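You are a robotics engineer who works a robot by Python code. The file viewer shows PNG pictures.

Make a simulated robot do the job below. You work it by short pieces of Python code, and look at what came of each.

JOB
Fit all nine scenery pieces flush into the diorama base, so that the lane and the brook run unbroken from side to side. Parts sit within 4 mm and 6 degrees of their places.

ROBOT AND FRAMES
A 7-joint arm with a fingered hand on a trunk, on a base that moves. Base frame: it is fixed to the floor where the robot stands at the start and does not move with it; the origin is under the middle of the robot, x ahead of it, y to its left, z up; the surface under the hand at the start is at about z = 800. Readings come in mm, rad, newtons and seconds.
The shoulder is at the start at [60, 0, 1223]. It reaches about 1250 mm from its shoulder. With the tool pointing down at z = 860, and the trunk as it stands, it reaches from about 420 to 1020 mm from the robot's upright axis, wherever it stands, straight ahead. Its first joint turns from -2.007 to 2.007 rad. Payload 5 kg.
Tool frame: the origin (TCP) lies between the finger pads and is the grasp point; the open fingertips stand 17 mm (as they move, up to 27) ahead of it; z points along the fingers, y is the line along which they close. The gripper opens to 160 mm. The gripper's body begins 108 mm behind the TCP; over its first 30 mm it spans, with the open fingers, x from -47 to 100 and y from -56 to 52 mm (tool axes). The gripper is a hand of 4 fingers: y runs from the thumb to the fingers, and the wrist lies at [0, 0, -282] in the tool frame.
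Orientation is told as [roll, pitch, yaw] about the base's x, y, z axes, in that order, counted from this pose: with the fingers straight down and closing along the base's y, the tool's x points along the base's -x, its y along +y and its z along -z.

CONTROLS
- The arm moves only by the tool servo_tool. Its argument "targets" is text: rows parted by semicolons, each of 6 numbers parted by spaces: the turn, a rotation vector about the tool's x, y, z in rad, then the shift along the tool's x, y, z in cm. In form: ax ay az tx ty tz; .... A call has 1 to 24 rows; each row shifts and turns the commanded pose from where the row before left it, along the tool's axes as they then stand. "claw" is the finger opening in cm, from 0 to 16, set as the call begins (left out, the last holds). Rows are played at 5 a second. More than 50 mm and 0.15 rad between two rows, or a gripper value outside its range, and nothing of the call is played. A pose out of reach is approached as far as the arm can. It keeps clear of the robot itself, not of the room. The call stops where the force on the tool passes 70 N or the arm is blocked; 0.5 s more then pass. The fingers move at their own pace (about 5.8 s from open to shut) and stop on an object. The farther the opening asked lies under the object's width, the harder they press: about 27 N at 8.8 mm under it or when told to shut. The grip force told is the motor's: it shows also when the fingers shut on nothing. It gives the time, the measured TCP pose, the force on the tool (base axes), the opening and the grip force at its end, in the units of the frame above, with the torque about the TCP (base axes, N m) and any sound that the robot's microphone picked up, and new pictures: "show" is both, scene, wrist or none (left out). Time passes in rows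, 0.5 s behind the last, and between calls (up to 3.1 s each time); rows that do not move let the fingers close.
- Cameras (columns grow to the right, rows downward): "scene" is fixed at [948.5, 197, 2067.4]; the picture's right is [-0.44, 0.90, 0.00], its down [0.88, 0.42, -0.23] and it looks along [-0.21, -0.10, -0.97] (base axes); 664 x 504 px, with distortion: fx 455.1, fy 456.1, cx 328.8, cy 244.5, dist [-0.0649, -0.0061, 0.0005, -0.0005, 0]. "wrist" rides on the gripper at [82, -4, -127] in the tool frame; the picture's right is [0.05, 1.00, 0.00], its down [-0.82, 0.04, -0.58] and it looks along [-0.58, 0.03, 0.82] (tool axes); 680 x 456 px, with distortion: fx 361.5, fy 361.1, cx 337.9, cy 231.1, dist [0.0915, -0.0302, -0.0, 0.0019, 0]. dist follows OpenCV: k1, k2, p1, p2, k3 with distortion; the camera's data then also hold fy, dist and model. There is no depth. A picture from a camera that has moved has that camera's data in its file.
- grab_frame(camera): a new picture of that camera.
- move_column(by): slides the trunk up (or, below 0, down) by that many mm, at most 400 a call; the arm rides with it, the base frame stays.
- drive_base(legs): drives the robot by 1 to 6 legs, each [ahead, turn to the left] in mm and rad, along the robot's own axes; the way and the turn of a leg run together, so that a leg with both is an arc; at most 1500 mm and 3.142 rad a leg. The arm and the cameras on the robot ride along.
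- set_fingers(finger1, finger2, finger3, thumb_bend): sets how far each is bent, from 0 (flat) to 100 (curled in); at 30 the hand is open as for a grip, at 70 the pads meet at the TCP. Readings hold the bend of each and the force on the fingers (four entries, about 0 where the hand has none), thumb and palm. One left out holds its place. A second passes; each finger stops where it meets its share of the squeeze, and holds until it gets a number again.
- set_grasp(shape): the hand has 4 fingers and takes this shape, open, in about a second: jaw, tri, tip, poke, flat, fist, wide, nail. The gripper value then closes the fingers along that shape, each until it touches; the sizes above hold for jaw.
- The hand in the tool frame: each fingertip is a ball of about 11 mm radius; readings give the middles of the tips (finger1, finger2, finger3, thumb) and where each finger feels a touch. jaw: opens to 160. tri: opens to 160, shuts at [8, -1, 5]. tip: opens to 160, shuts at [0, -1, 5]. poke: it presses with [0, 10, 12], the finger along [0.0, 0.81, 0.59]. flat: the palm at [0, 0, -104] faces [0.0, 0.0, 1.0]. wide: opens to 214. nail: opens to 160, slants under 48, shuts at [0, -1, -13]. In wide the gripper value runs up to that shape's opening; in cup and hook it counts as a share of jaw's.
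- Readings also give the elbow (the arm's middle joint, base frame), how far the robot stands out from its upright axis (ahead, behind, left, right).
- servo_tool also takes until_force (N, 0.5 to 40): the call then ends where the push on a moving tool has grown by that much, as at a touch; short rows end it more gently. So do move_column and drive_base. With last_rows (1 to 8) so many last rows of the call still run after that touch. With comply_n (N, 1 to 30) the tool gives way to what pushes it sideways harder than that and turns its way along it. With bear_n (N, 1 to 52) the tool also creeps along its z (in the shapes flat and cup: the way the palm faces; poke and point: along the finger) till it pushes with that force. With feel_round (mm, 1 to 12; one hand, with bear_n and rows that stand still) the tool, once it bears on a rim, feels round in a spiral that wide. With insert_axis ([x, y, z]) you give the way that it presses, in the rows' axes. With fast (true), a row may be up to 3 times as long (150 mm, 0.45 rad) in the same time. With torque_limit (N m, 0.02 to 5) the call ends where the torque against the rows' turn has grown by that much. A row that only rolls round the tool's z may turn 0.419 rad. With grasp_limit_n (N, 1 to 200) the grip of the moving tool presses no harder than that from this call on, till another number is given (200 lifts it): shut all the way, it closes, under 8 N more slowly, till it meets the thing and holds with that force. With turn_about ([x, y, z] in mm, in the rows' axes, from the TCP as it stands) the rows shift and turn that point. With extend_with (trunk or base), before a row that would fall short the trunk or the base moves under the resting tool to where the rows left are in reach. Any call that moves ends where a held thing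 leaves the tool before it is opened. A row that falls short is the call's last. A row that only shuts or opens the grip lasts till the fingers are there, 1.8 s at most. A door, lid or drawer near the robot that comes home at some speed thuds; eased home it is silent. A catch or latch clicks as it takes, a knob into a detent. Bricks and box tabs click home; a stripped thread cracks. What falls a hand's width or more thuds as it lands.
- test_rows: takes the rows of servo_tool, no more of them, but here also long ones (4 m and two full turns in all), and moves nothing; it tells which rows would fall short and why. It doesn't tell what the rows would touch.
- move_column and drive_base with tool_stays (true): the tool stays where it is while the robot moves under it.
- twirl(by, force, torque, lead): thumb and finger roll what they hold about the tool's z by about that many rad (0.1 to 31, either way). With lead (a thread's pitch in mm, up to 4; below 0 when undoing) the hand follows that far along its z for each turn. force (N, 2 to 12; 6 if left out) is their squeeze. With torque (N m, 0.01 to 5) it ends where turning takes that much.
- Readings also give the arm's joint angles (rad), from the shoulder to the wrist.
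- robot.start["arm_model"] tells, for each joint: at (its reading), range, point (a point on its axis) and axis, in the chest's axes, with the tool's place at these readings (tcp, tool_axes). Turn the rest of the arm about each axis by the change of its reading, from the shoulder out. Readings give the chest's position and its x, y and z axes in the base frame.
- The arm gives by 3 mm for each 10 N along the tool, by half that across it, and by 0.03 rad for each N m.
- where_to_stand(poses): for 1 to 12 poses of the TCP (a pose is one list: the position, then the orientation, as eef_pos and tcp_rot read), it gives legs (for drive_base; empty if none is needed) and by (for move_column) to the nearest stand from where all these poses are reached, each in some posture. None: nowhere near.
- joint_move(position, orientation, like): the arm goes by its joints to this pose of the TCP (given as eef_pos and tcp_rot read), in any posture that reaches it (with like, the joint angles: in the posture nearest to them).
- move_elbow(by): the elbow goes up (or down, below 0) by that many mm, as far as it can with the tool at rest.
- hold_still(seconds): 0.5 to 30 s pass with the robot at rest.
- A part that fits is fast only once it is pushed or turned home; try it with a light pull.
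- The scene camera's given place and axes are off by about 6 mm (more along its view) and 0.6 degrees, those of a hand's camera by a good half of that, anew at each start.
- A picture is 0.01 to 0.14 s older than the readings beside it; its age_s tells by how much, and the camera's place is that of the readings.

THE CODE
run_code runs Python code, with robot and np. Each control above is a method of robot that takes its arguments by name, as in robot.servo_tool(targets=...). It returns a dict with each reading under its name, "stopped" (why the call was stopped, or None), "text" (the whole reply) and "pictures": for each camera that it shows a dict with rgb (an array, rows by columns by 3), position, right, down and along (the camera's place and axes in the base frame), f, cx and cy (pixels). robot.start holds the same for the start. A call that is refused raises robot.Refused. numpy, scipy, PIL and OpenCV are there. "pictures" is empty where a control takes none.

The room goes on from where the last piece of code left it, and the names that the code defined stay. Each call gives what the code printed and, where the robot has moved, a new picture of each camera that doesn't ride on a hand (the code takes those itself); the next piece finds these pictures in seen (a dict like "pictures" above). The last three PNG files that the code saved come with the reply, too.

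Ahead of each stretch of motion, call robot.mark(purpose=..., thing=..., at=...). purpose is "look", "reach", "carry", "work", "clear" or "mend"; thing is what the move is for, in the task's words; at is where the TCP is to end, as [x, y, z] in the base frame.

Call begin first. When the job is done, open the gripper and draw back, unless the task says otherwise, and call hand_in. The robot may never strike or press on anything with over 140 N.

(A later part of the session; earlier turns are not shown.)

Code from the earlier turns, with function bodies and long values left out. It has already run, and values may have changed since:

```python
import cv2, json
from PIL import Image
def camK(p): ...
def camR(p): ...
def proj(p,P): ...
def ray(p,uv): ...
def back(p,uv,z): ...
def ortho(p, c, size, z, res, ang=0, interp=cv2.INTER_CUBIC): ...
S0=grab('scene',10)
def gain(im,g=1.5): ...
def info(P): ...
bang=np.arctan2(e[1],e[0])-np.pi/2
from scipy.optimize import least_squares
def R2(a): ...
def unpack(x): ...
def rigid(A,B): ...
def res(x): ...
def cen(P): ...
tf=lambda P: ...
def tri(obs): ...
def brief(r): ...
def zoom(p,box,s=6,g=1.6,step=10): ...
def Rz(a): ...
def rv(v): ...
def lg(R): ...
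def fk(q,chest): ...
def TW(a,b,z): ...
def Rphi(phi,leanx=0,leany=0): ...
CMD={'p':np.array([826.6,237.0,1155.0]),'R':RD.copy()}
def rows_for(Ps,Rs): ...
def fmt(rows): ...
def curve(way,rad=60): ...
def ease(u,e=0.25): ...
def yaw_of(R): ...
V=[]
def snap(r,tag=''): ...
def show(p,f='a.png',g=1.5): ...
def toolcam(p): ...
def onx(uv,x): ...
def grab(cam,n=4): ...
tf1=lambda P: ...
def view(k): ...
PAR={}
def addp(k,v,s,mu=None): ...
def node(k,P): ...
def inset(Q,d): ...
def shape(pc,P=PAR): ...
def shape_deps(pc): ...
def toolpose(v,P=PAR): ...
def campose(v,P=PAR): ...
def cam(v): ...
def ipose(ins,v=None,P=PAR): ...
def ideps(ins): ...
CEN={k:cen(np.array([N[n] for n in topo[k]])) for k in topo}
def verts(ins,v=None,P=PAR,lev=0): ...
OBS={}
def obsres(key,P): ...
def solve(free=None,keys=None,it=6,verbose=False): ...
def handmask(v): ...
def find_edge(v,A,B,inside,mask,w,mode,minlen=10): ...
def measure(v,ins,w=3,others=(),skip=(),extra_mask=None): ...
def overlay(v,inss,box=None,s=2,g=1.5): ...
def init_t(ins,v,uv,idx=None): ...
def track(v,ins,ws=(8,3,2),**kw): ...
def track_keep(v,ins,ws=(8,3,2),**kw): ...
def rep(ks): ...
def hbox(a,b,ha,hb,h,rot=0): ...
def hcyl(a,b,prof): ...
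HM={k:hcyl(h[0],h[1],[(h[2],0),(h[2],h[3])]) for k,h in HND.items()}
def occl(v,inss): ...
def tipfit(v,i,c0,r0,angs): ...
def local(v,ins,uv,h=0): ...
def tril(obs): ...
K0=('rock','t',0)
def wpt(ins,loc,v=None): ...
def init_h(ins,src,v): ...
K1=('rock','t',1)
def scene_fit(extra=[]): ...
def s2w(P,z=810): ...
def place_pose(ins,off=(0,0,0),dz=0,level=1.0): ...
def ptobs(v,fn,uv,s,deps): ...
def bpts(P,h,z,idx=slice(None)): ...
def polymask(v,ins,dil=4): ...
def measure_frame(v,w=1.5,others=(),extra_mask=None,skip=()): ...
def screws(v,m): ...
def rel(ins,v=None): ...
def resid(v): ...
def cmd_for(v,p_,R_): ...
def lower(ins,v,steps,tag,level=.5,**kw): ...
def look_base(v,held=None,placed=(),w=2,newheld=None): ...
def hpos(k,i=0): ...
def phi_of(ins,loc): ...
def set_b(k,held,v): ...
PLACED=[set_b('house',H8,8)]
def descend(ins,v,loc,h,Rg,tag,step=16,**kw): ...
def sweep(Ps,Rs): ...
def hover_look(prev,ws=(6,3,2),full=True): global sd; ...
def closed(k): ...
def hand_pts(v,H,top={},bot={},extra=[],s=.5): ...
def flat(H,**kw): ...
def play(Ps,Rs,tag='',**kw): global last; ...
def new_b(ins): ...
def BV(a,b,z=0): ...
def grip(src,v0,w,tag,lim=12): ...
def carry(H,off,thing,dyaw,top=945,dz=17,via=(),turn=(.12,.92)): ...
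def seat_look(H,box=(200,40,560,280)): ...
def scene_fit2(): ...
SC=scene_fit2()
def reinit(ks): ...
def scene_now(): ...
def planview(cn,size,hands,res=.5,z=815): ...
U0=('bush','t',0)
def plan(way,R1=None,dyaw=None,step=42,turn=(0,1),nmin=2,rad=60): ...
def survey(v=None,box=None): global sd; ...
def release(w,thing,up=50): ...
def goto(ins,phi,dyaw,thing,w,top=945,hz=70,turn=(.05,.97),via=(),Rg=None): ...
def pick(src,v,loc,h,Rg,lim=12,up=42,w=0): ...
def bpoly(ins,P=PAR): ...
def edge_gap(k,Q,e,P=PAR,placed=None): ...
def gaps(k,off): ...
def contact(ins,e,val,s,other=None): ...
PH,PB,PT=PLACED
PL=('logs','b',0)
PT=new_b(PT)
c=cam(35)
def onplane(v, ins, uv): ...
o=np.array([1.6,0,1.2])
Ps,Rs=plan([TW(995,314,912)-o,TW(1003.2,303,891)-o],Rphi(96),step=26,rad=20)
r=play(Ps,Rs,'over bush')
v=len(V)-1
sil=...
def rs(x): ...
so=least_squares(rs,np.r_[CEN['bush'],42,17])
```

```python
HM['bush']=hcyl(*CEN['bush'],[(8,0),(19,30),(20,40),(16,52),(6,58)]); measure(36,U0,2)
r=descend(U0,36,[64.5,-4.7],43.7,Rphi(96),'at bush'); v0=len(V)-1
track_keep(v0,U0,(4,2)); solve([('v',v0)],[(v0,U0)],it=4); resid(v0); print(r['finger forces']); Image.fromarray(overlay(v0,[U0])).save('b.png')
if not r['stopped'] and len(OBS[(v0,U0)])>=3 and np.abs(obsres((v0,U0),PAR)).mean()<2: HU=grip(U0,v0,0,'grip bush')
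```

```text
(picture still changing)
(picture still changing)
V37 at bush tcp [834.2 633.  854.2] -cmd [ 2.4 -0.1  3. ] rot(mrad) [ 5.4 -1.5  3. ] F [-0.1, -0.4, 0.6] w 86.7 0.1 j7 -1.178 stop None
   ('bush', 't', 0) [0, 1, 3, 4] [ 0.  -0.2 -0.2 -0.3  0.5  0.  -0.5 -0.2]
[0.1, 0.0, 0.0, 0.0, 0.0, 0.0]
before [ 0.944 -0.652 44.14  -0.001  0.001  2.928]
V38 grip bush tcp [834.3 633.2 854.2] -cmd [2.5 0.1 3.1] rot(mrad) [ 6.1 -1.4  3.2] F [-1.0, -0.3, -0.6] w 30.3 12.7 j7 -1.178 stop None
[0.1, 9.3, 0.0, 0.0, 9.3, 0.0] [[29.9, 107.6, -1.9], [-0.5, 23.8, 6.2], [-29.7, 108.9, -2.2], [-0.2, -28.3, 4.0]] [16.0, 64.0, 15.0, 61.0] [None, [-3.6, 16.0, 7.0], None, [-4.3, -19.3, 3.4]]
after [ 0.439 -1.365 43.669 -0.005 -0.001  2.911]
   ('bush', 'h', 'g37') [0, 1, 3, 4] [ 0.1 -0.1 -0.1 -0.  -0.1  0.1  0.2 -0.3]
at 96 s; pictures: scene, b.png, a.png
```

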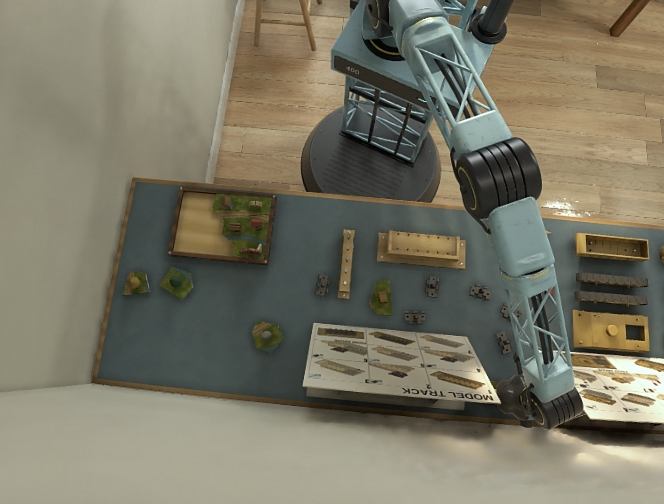

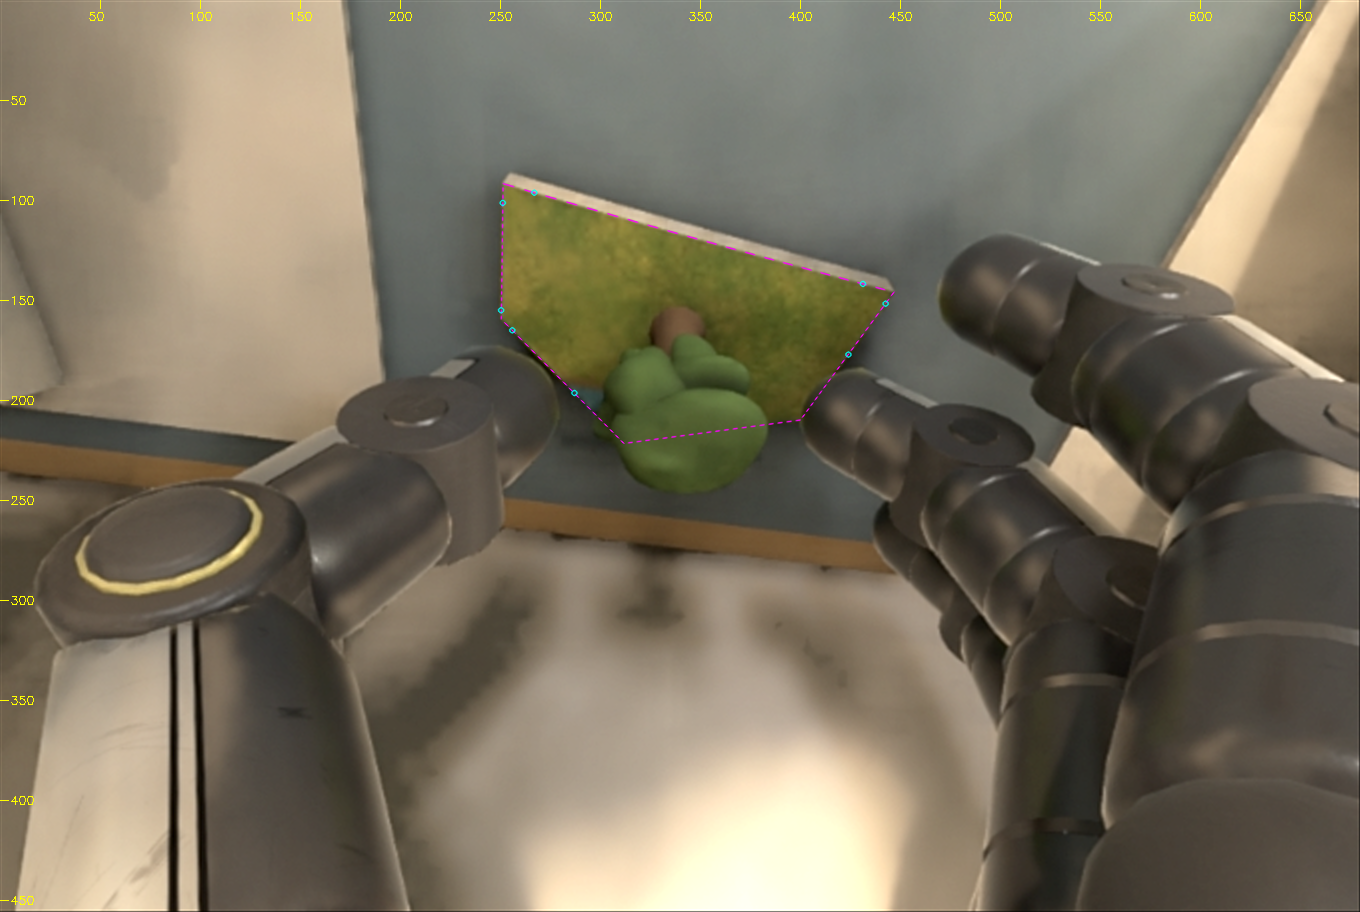

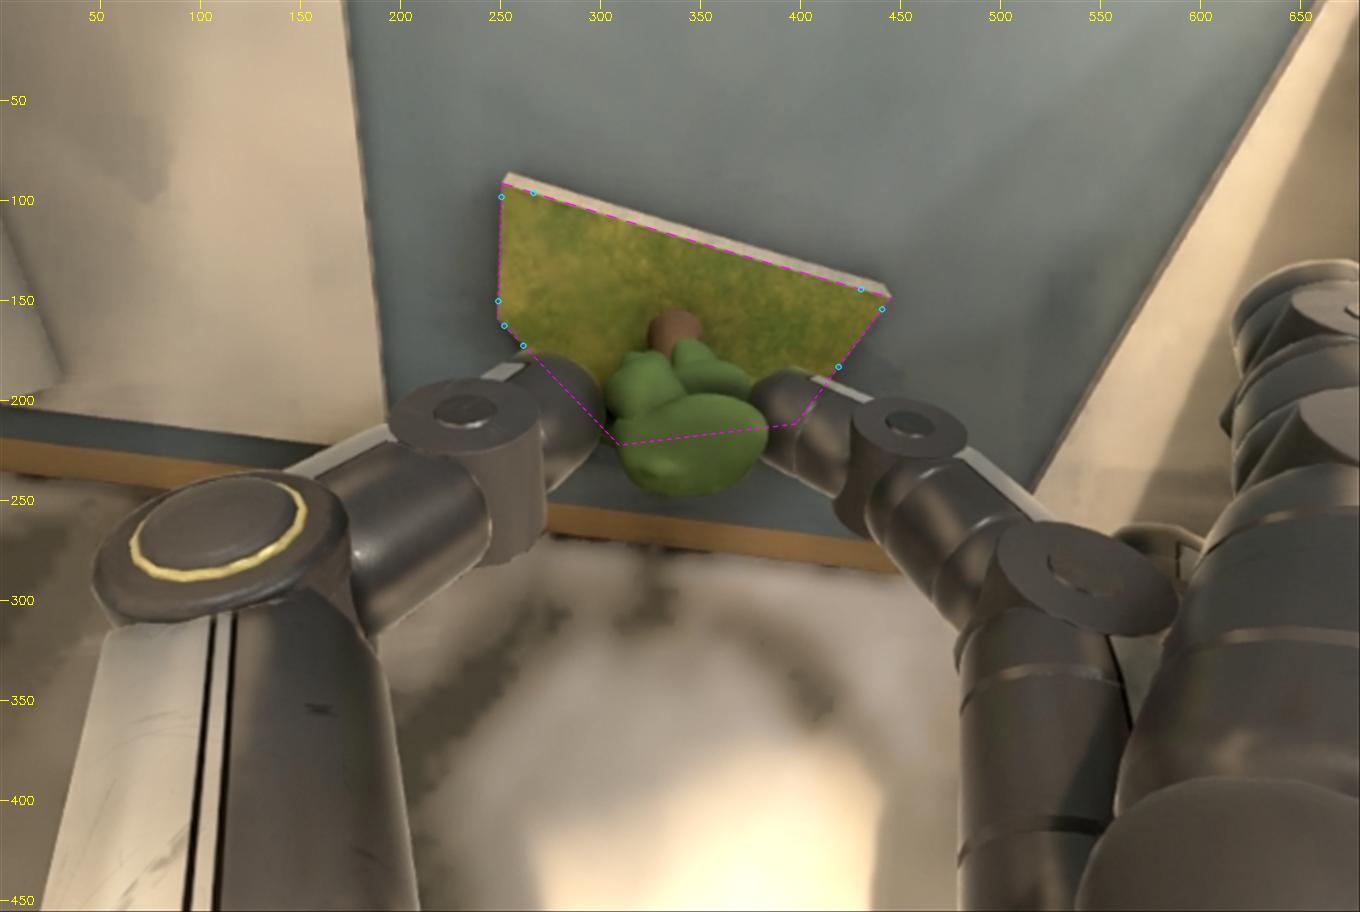

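```python
robot.mark(purpose='carry',thing='scenery piece with the leafy tree',at=place_pose(HU)[0].round().tolist())
r=robot.set_fingers(finger1=42,finger3=42); last=r; snap(r,'tuck'); print(r['bend'],r['finger forces'],r.get('touch'))
def retrack(H,ws=(5,3,2)):
    v=len(V)-1; G=(H[0],'h',v); addp(G,PAR[H],np.array([3,3,1.5,.04,.05,.1])); track(v,G,ws); print('in hand',PAR[G].round(3)); resid(v); return G
HU=retrack(HU)
p0=CMD['p'].copy(); r=play([p0+BV(0,b_,z) for b_,z in ((0,2),(1,8),(3,17),(5,26))],[CMD['R']]*4,'lift bush'); print(r['bend'],r['finger forces'],r.get('touch'),r['fingertips'])
HU=retrack(HU); Image.fromarray(overlay(len(V)-1,[HU])).save('a.png')
```

```text
V39 tuck tcp [834.3 633.1 854.3] -cmd [2.5 0.1 3.1] rot(mrad) [ 6.4 -1.2  3.3] F [-0.8, 0.5, 0.4] w 111.1 9.6 j7 -1.18 stop None
[28.0, 64.0, 23.0, 61.0] [0.0, 9.2, 0.1, 0.0, 9.1, 0.0] [None, [-3.7, 16.2, 6.7], None, [-3.1, -19.1, 3.2]]
in hand [ 0.399 -1.381 43.671 -0.006 -0.002  2.909]
   ('bush', 'h', 39) [0, 1, 3, 4] [ 0.2 -0.1  0.1 -0.1 -0.1  0.3  0.2 -0.4]
V40 lift bush tcp [832.2 638.1 878.8] -cmd [2.2 0.3 1.7] rot(mrad) [1.2 4.3 4.3] F [0.1, -0.1, -0.9] w 103.5 9.3 j7 -1.176 stop None
[32.0, 65.0, 25.0, 62.0] [0.0, 8.8, 0.1, 0.0, 8.6, 0.0] [None, [-1.5, 13.2, 5.7], None, [-2.0, -17.7, 3.5]] [[31.0, 88.3, 6.0], [0.3, 20.1, 5.1], [-30.0, 98.3, 3.1], [-0.3, -26.9, 3.3]]
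in hand [-3.28  -1.821 43.871 -0.014  0.011  2.914]
   ('bush', 'h', 40) [0, 1, 3, 4] [ 0.3 -0.1  0.1 -0.2 -0.2  0.5 -0.5  0.3]
at 98 s; pictures: scene, a.png
```

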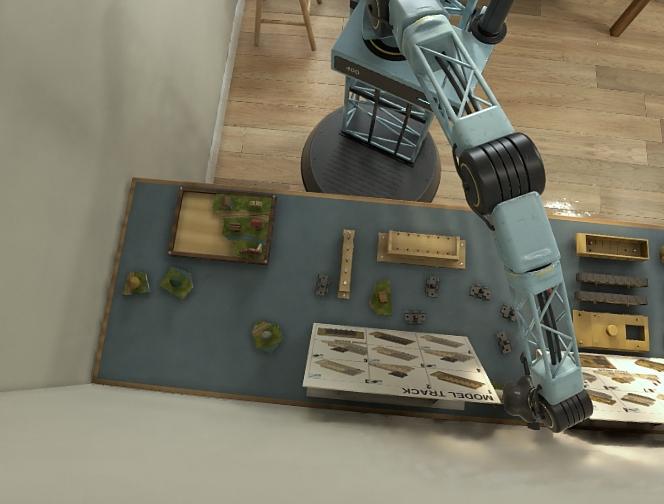

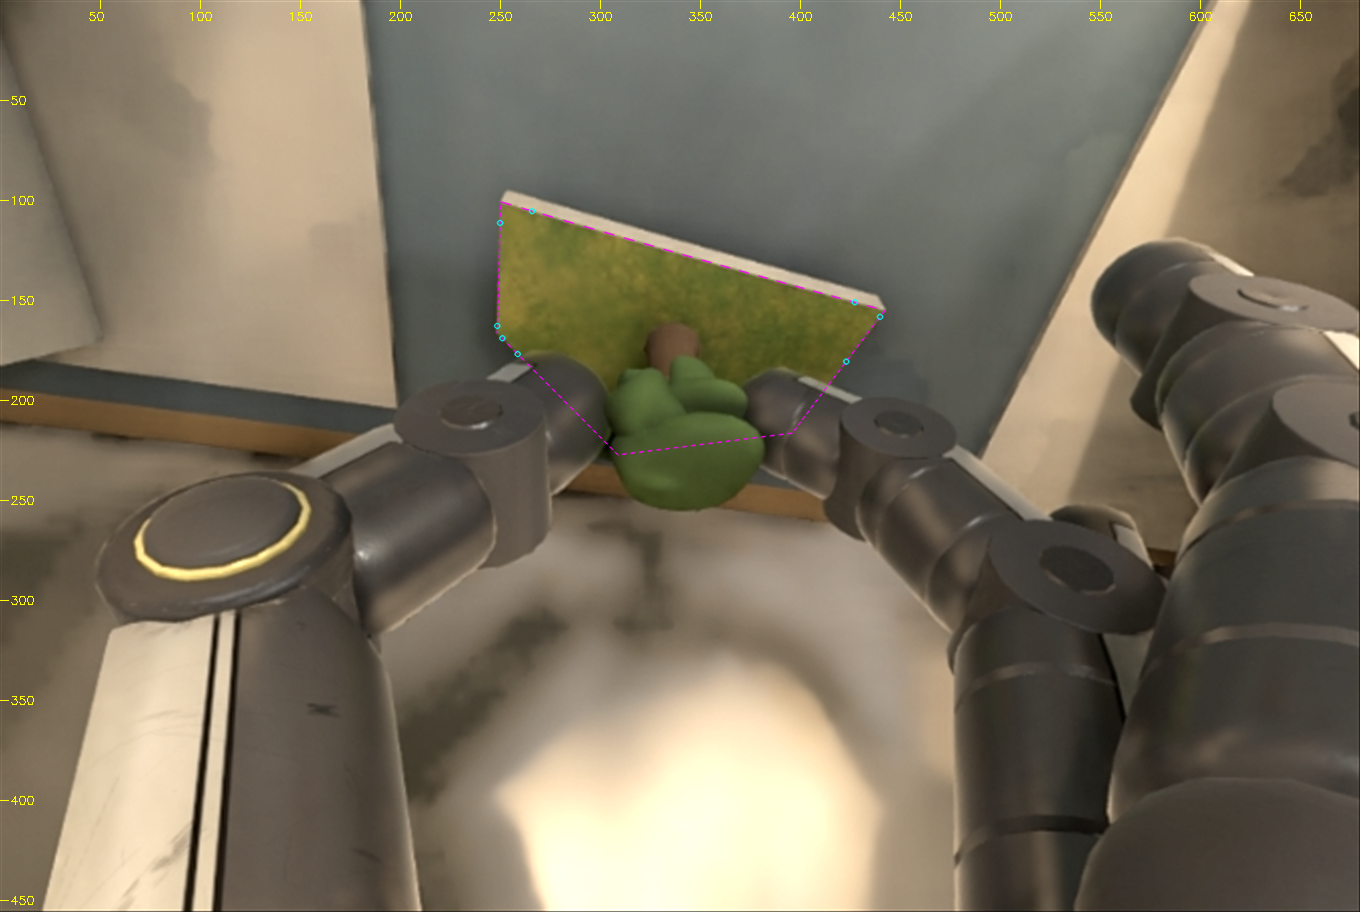

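```python
p0=CMD['p'].copy(); Ps,Rs=plan([p0+BV(-38,3,10)],step=9)
r=play(Ps,Rs,'out of gap'); print(r['bend'],r['finger forces'],r.get('touch'),r['fingertips'])
HU=retrack(HU); Image.fromarray(overlay(len(V)-1,[HU])).save('a.png')
```

```text
V41 out of gap tcp [795.4 626.8 889.2] -cmd [ 2.  -0.1  2.1] rot(mrad) [4.5 3.4 2.9] F [0.1, 0.3, -0.6] w 103.5 8.3 j7 -1.138 stop None
[32.0, 65.0, 25.0, 62.0] [0.0, 8.8, 0.0, 0.1, 8.7, 0.0] [None, [-2.4, 12.9, 5.6], None, [-1.9, -17.2, 4.4]] [[31.0, 88.3, 6.0], [0.3, 20.1, 5.1], [-30.0, 98.3, 3.1], [-0.3, -26.9, 3.3]]
in hand [-3.116 -1.686 43.755 -0.029  0.032  2.907]
   ('bush', 'h', 41) [0, 1, 3, 4] [ 0.2 -0.1 -0.1  0.1 -0.6  0.8 -0.3  0.2]
at 100 s; pictures: scene, a.png
```

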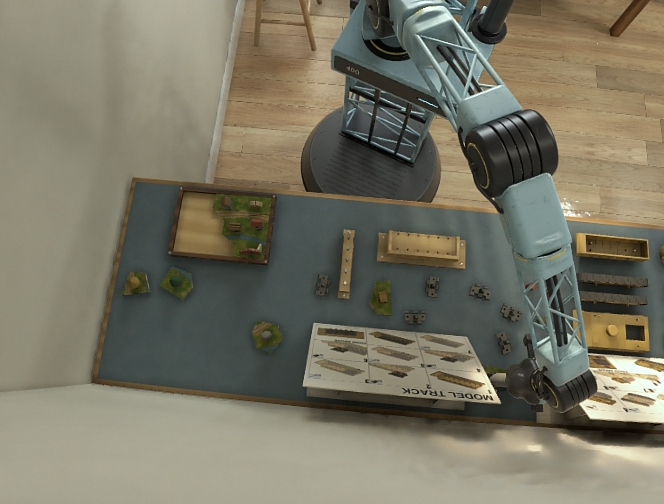

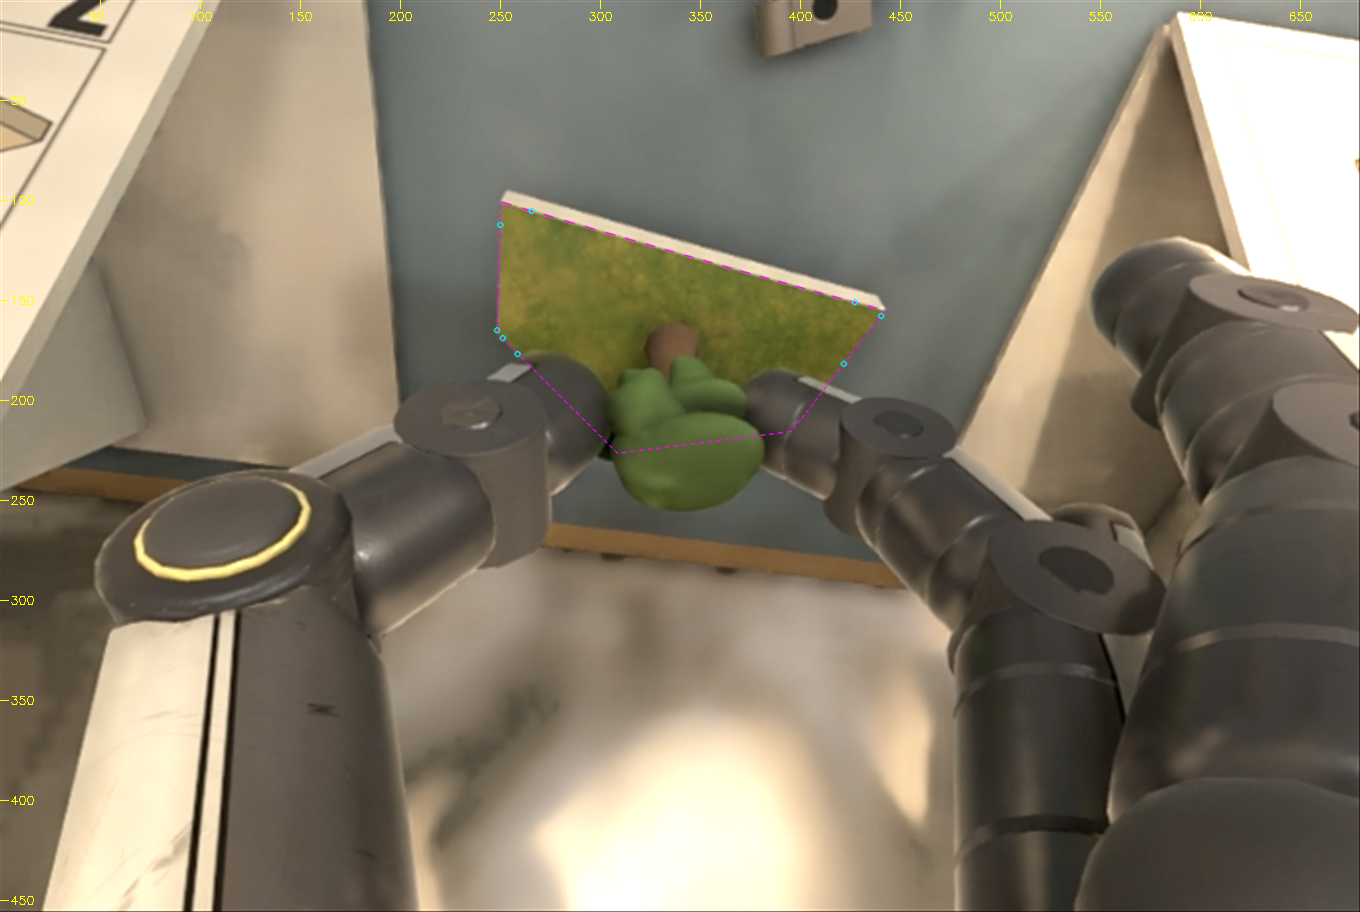

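```python
o=np.array([2.2,0,2.])
Ps=[TW(*w)-o for w in [(962,303,890),(955,300.5,893),(943,300,899),(925,300,908),(903,300,919),(878,300,931),(852,299,942),(828,295,950),(812,289,954)]]
Rs=[Rphi(a) for a in (91,85,82,82,82,82,82,81,79)]
r=play(Ps,Rs,'out of gap'); print(r['finger forces']); HU=retrack(HU)
if not r['stopped'] and r['finger forces'][1]>6:
    pp,Rp=place_pose(HU,(-.8,-6,0),dz=19,level=0); pp=pp-o; print(gaps('bush',(-1.5,-6,0)))
    Ps,Rs=plan([TW(750,200,960),np.r_[pp[:2],960],pp],Rp,dyaw=-155,turn=(0,.94),rad=22); print(len(Ps))
    r=play(Ps,Rs,'hover bush'); print(r['finger forces'],r['bend'])
    v,HU=hover_look(HU)
```

```text
(picture still changing)
(picture still changing)
V42 out of gap tcp [658.1 557.1 955.5] -cmd [ 2.9 -0.4  3.5] rot(mrad) [4.9 0.5 2.9] F [0.5, 0.2, -0.2] w 103.5 8.4 j7 -0.794 stop None
[0.1, 8.8, 0.0, 0.0, 8.6, 0.0]
in hand [-3.243 -1.619 43.933 -0.033  0.025  2.907]
   ('bush', 'h', 42) [0, 1, 3, 4] [ 0.3 -0.1  0.2 -0.3 -0.5  1.1 -0.7  0.4]
[('wall', [2.05, 2.05]), ('logs', [3.49, 3.99]), ('ruin', [6.36, 6.36])]
24
(picture still changing)
V43 hover bush tcp [ 821.4 -222.7  886.4] -cmd [1.8 0.  1.4] rot(mrad) [-0.3 -2.4  1.8] F [-0.6, 0.3, -0.5] w 103.5 9.0 j7 0.141 stop None
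[0.0, 8.7, 0.1, 0.0, 8.8, 0.0] [31.0, 65.0, 25.0, 62.0]
   ('bush', 'h', 43) [0, 1, 3, 4] [-0.   0.  -0.1  0.1 -0.4  0.4  0.2 -0.1]
   ('fin', 'f', 0) [0, 1, 2, 3] [ 0.5 -1.1 -2.1 -1.5 -0.6 -1.3 -0.3  0.4]
   ('fout', 'f', 0) [0, 1, 2, 3] [ 1.3  0.8  1.7  0.7  1.2  1.2 -1.6 -1.3]
   ('ruin', 'f', 0) [3] [0.5 0.8]
   ('tower', 'b', 1) [3, 4] [ 2.1  0.4  0.6 -0.7]
   screws [0] [ 1.4 -2. ]
in hand [-3.202 -1.608 43.951 -0.025  0.028  2.911] ins [0.27]
rel [-1.22 -5.82 17.82  1.8  -1.36  0.24]
house [0.55 0.3  0.15]; bales [-0.8   0.5  -0.02]; tower [-0.59  0.56 -0.03]; logs [-0.45  0.73  0.55];
at 108 s; pictures: scene, a.png
```

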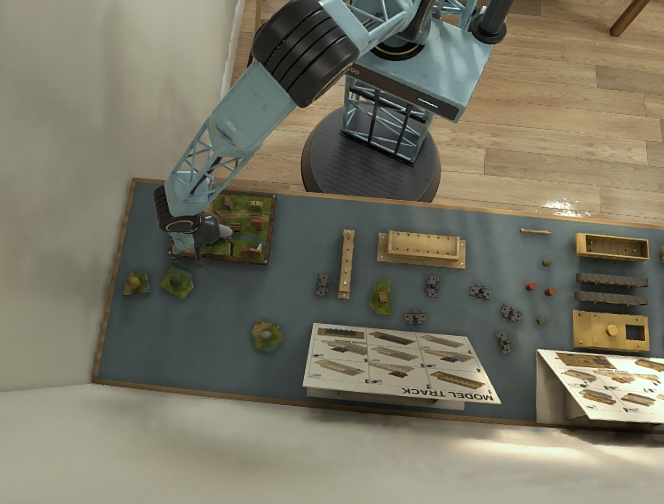

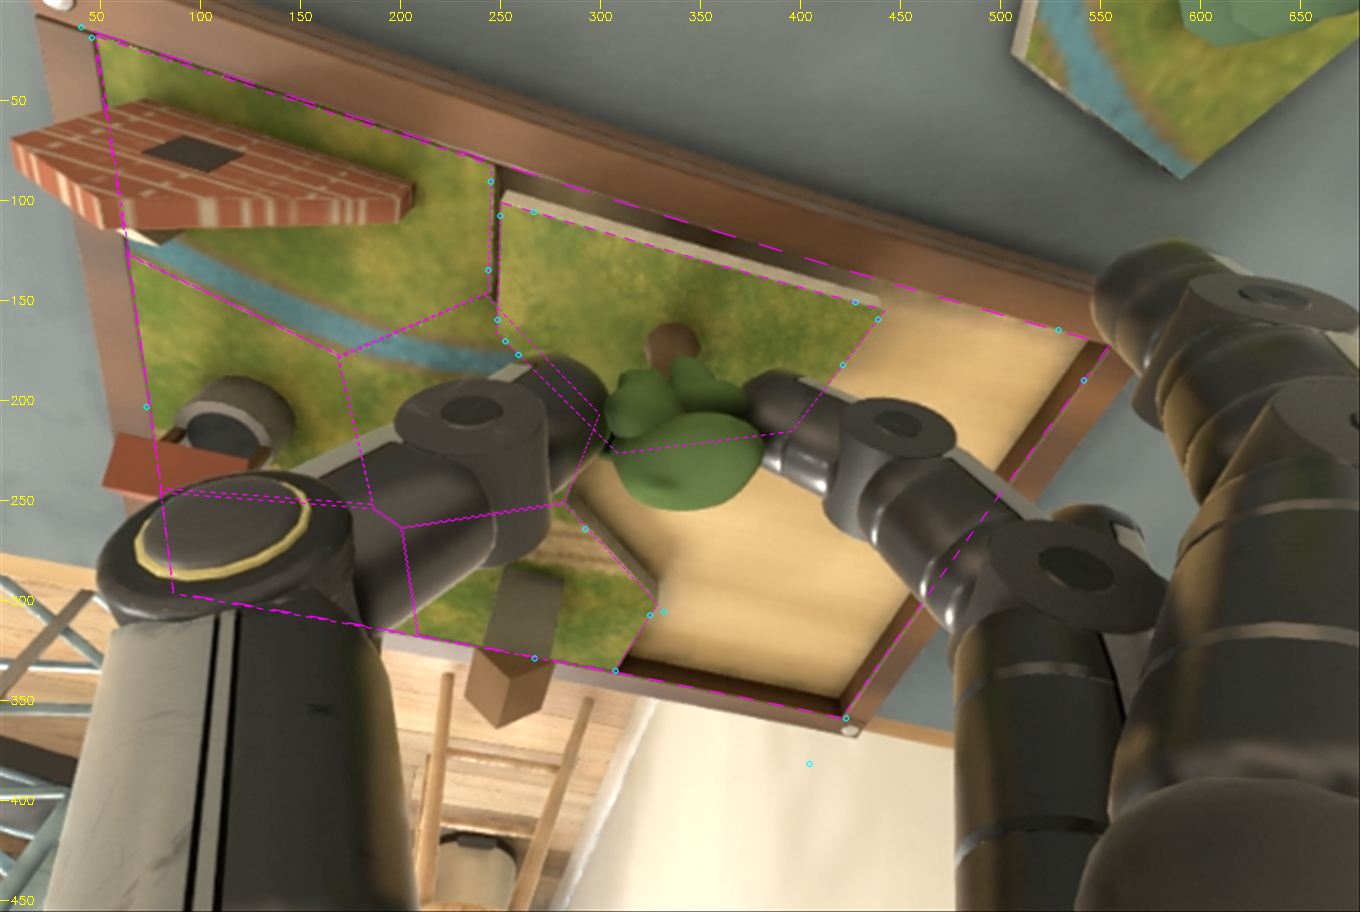

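```python
print(gaps('bush',(-1.8,-6,0)),gaps('bush',(0,.5,0)))
r=lower(HU,43,[(-1.8,-6,0,14),(-1.8,-6,0,10),(-1.8,-6,0,6),(-1.3,-5,0,3),(-.5,-3,0,1.3),(.2,-.7,0,.5),(.6,1.2,0,0),(.7,2.3,0,-.7)],'bush down',until_force=5); print(r['finger forces'],r['fingertips'])
v,G=seat_look(HU,(150,40,510,290))
```

```text
[('wall', [2.49, 2.49]), ('logs', [3.28, 3.73]), ('ruin', [6.3, 6.3])] [('wall', [0.69, 0.69]), ('logs', [0.83, 1.29]), ('ruin', [0.03, 0.03])]
(picture still changing)
V44 bush down tcp [ 821.6 -214.4  867.3] -cmd [ 2.8 -0.9  0.9] rot(mrad) [ 0.5 -3.1  5.1] F [0.2, -2.9, 0.3] w 103.3 9.1 j7 0.159 stop None
[0.0, 10.8, 0.1, 0.1, 8.2, 0.0] [[31.0, 88.3, 6.0], [-0.5, 21.0, 4.9], [-30.6, 96.6, 2.9], [-0.3, -26.9, 3.3]]
rel [ 0.82  1.22  1.27  0.57  1.39 -0.68] in hand [-3.722 -1.382 42.229 -0.029 -0.007  2.896]
at 110 s; pictures: scene, a.png
```

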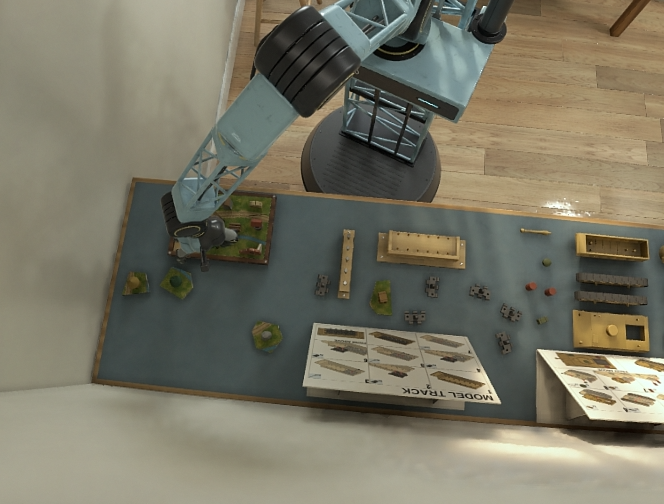

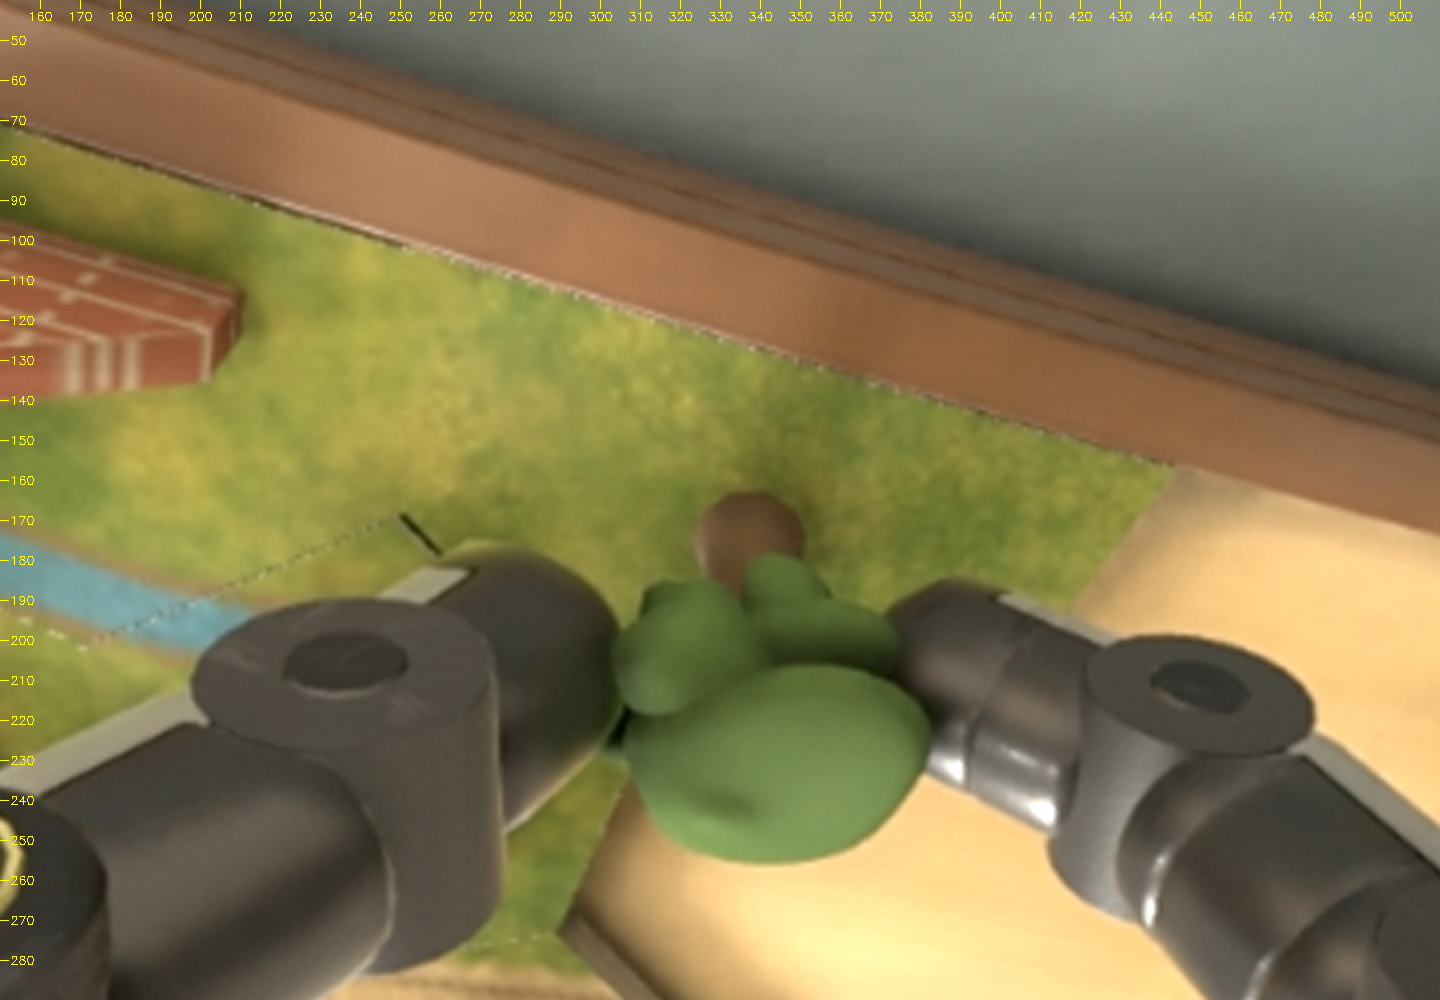

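```python
PU=('bush','b',0); addp(PU,[.4,.6,0],np.array([5,5,.04])); PLACED.append(PU); contact(PU,4,.05,.15); contact(PU,0,.1,.2)
contact(PL,4,.05,.15,PH); contact(PL,5,.15,.15); contact(PT,1,.05,.15,PB); contact(PL,2,.2,.2,PT)
r=release(5.0,'scenery piece with the leafy tree',up=45); v_rel=len(V)-1; survey()
def piece_ortho(v,ins,h,size=50,res=.14):
    c=cam(v) if v!='S' else dict(SC,rgb=S0['rgb']); g=wpt(ins,np.r_[CEN[ins[0]],h])
    im=gain(ortho(c,g,(size,size),g[2],res,PAR[ins][2]),2.0).copy(); n=im.shape[0]//2; cv2.drawMarker(im,(n,n),(255,0,0)); cv2.circle(im,(n,n),int(12/res),(255,0,0),1)
    d=R2(-PAR[ins][2])@(c['position']-g)[:2]/(c['position']-g)[2]; cv2.putText(im,'%s %.2f %.2f'%(v,*d),(4,16),0,.5,(255,255,255),1); return im
ims=[piece_ortho(v,i,14) for v,i in [(0,K0),(2,K0),(3,K0),(5,K1),('W0',K0),('W1',K0),('S',K0),(4,K1)]]
Image.fromarray(np.vstack([np.hstack(ims[:4]),np.hstack(ims[4:])])).save('a.png')
```

```text
V45 release tcp [ 820.5 -211.6  911.6] -cmd [1.7 2.  0.1] rot(mrad) [ 2.3 -1.8  4.3] F [0.0, -0.6, 0.2] w 50.6 0.1 j7 0.188 stop None
[0.1, 0.0, 0.1, 0.1, 0.0, 0.0] [2.0, 58.0, 2.0, 57.0]
   ('fout', 'f', 0) [0, 1, 2, 3] [ 0.5  1.   0.2 -0.9  0.   0.1 -0.5 -0.8]
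   ('tower', 'b', 1) [3, 4] [ 3.   0.8 -0.1 -0.4]
   ('logs', 'b', 0) [1] [-0.9 -0.3]
   ('bush', 'b', 0) [1, 2] [0.3 0.3 0.1 0.8]
   screws [0, 3] [ 1.3 -1.7  0.3  0.1]
house [0.5  0.42 0.15]; bales [-0.92  0.6  -0.01]; tower [-0.44  1.04  0.11]; logs [-0.42  0.69  0.2 ]; bush [0.82 0.55 0.02]; ins [0.23]
at 112 s; pictures: scene, b.png, a.png
```

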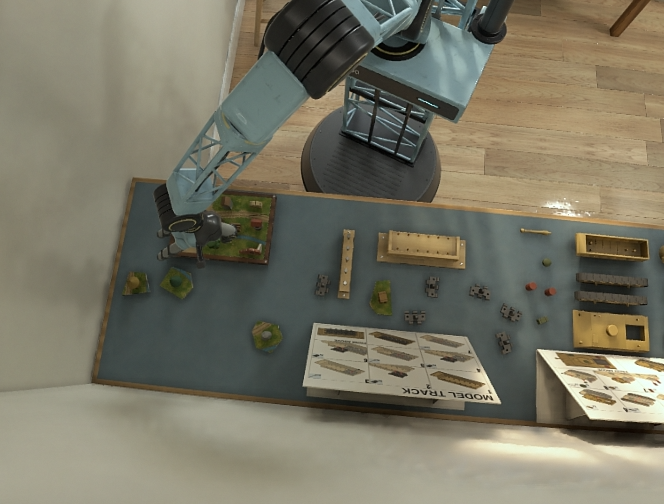

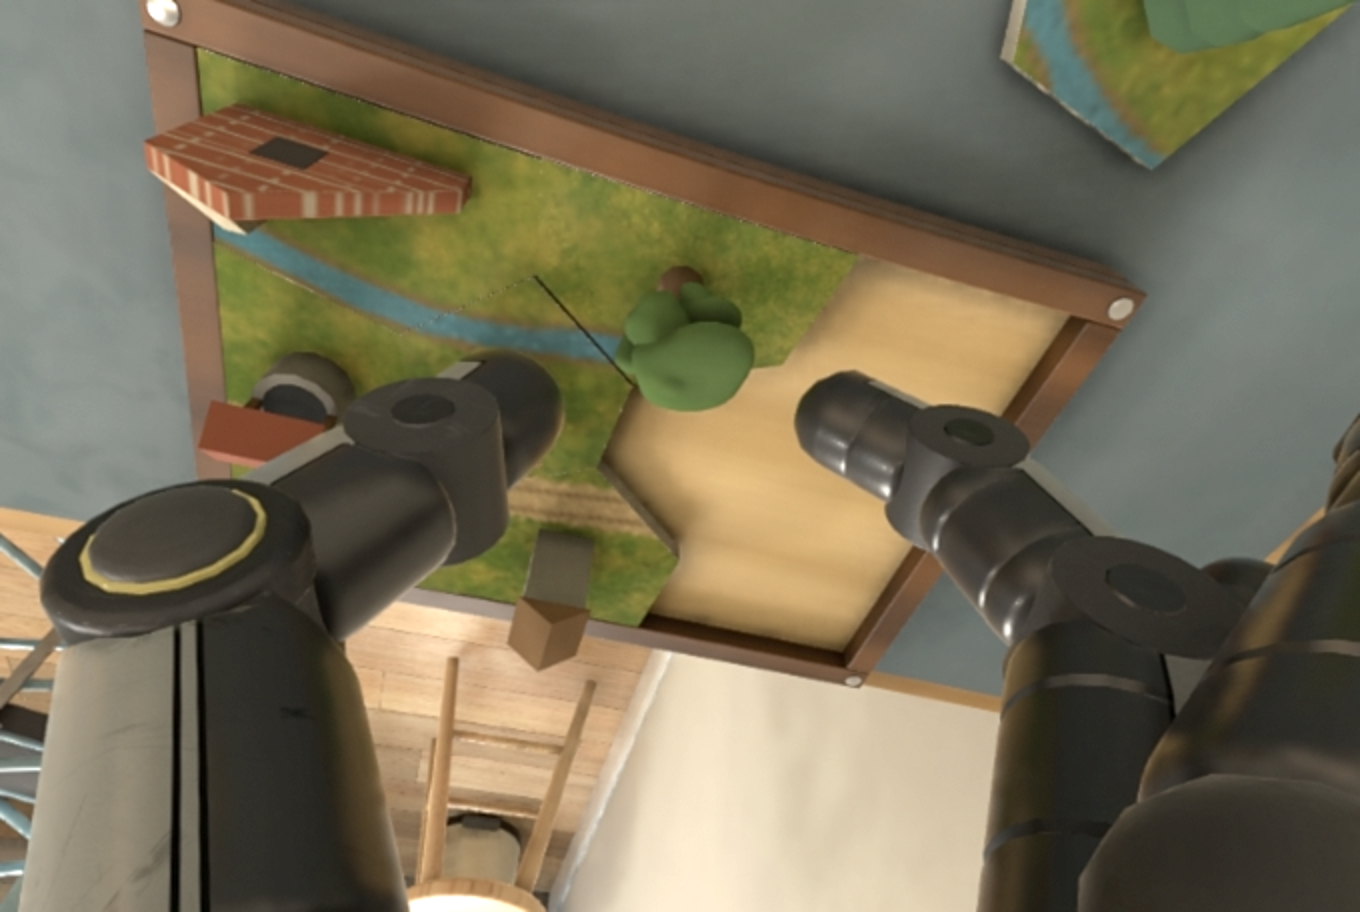

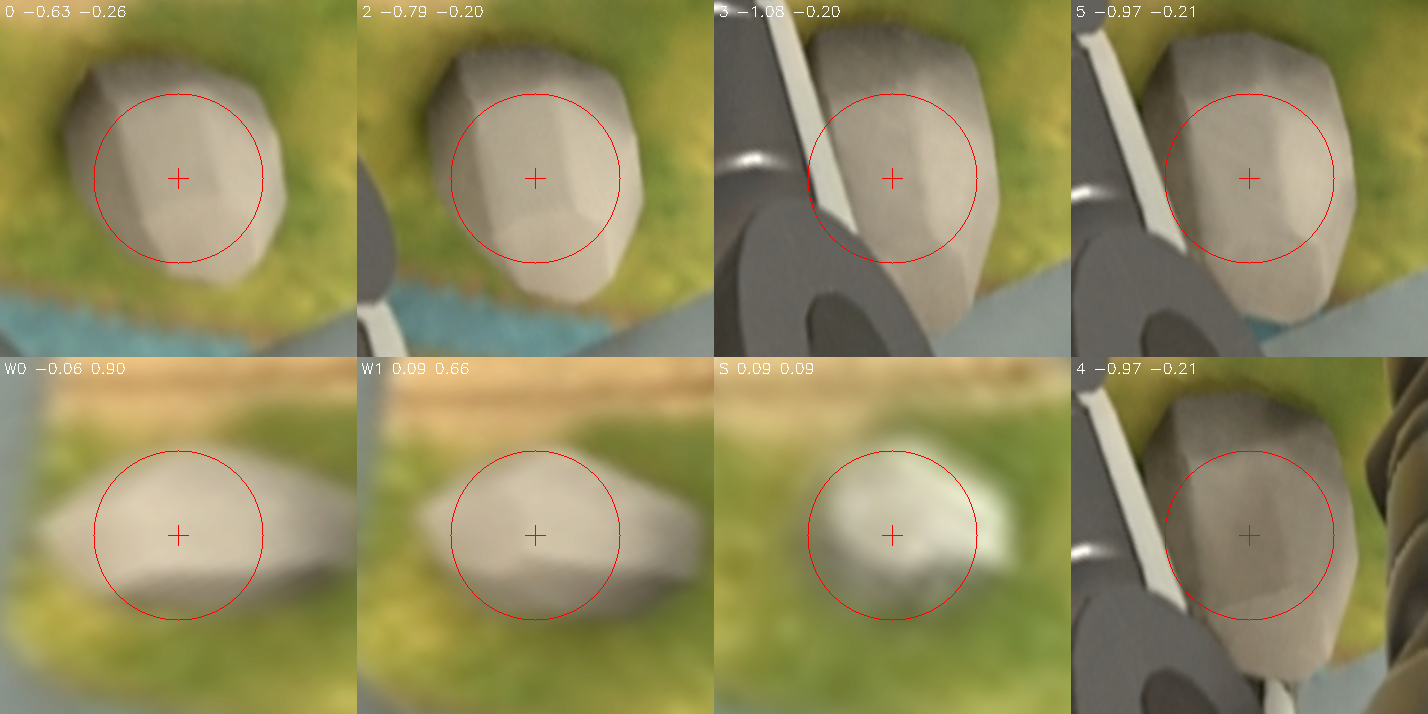

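```python
r=goto(K1,phi_of(K1,-44),65,'scenery piece with the rock',4.2,top=930,hz=62)
v=len(V)-1; HM['rock']=hcyl(*CEN['rock'],[(14,0),(17,12),(9,28)]); track_keep(v,K1,(8,3,2)); sd=solve(it=4); resid(v)
Image.fromarray(overlay(v,[K1])).save('a.png')
ims=[piece_ortho(v_,i,14,50,.08) for v_,i in [(2,K0),(v,K1)]]
Image.fromarray(np.hstack(ims)).save('b.png')
```

```text
11 rows
V46 over rock tcp [974.9  19.6 872.2] -cmd [2.3 0.8 0.4] rot(mrad) [0.9 0.6 0.5] F [-0.1, 0.5, 1.2] w 40.9 0.1 j7 -0.365 stop None
   ('rock', 't', 1) [0, 1, 2, 3, 4, 5] [-0.2  0.4 -0.7 -0.9 -0.3 -0.1 -0.  -0.3 -0.5 -0.2 -1.   0.3]
at 115 s; pictures: scene, a.png, b.png
```

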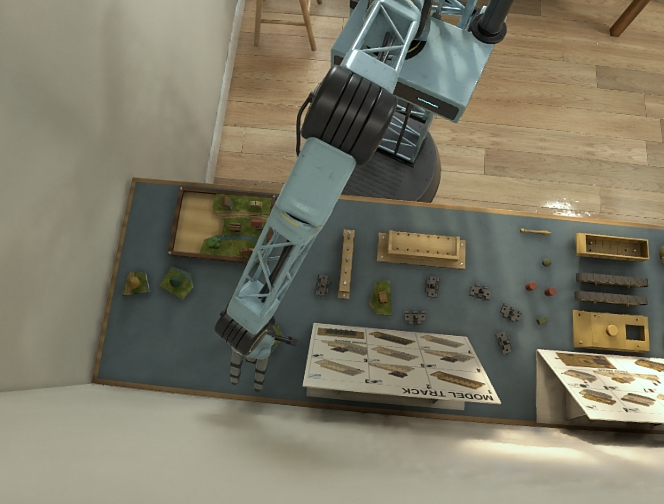

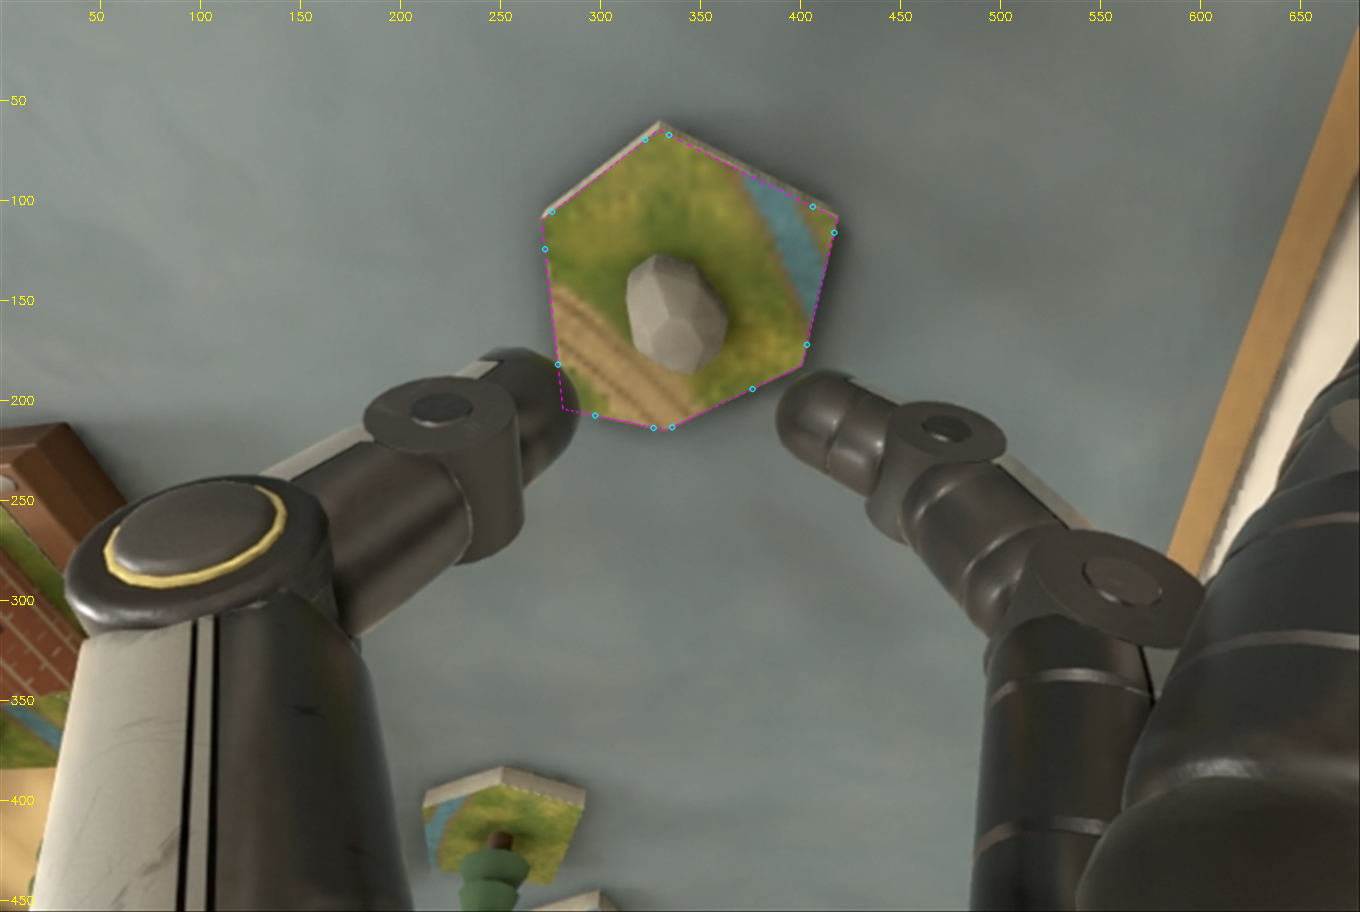

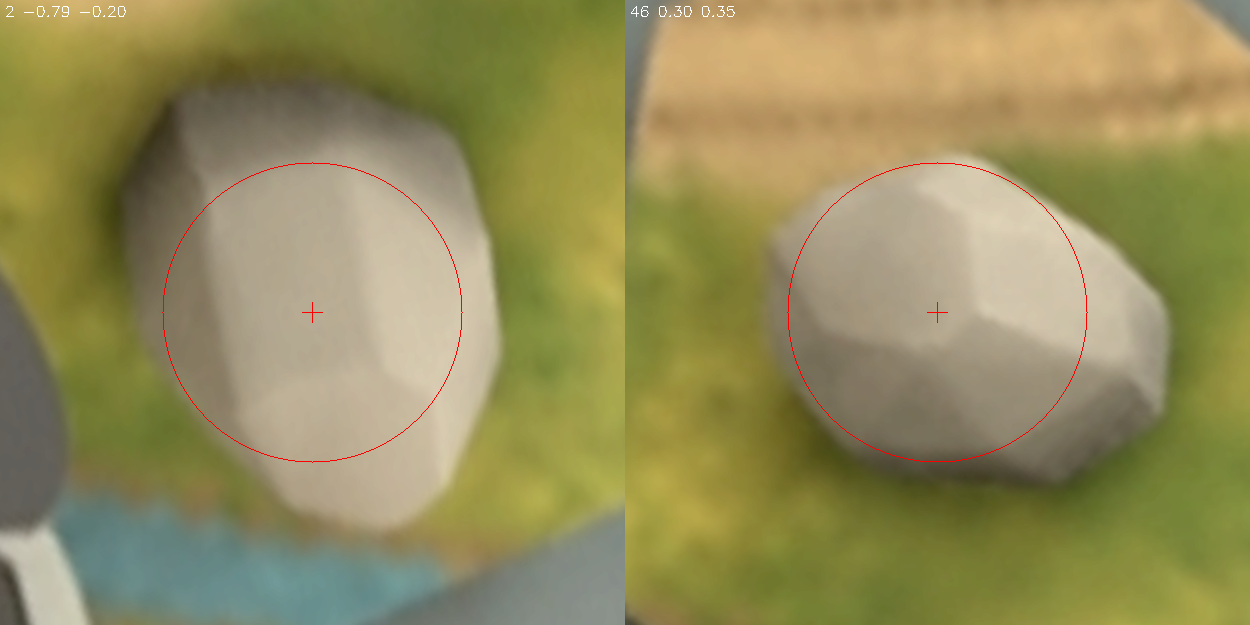

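```python
HK=pick(K1,46,CEN['rock']+[.7,-.6],18.2,Rphi(phi_of(K1,-41)),lim=11,up=28)
```

```text
V47 at rock tcp [975.2  20.9 829.7] -cmd [3.  0.9 1.6] rot(mrad) [4.3 6.  2.3] F [-0.1, -0.5, -0.7] w 41.2 0.1 j7 -0.407 stop None
   ('rock', 't', 1) [0, 1, 2, 3, 4, 5] [-1.1  4.1 -0.8 -0.2  0.3 -0.1 -0.7  0.3 -1.1  0.2 -1.4  0.9]
before [-0.089 -1.58  19.106  0.004 -0.005  2.284]
V48 lift rock tcp [973.3  20.8 857.6] -cmd [1.1 0.8 1.5] rot(mrad) [4.1 5.2 2.4] F [0.4, 0.5, -1.0] w 22.2 10.7 j7 -0.403 stop None
[0.0, 9.3, 0.0, 0.0, 9.9, 0.0] [[29.1, 97.0, 4.4], [-0.3, 20.4, 5.6], [-30.1, 97.0, 4.2], [0.0, -24.8, 3.8]] [25.0, 66.0, 25.0, 64.0] [None, [1.0, 11.8, 6.3], None, [1.4, -14.7, 5.8]]
after [ 0.252 -1.164 18.896  0.006 -0.009  2.288]
   ('rock', 'h', 'g47') [0, 1, 2, 3, 4, 5] [ 1.  -1.5 -0.2  0.6 -0.1 -0.4  0.2  0.2 -0.5  0.4 -0.8  0.6]
at 120 s; pictures: scene, b.png, a.png
```

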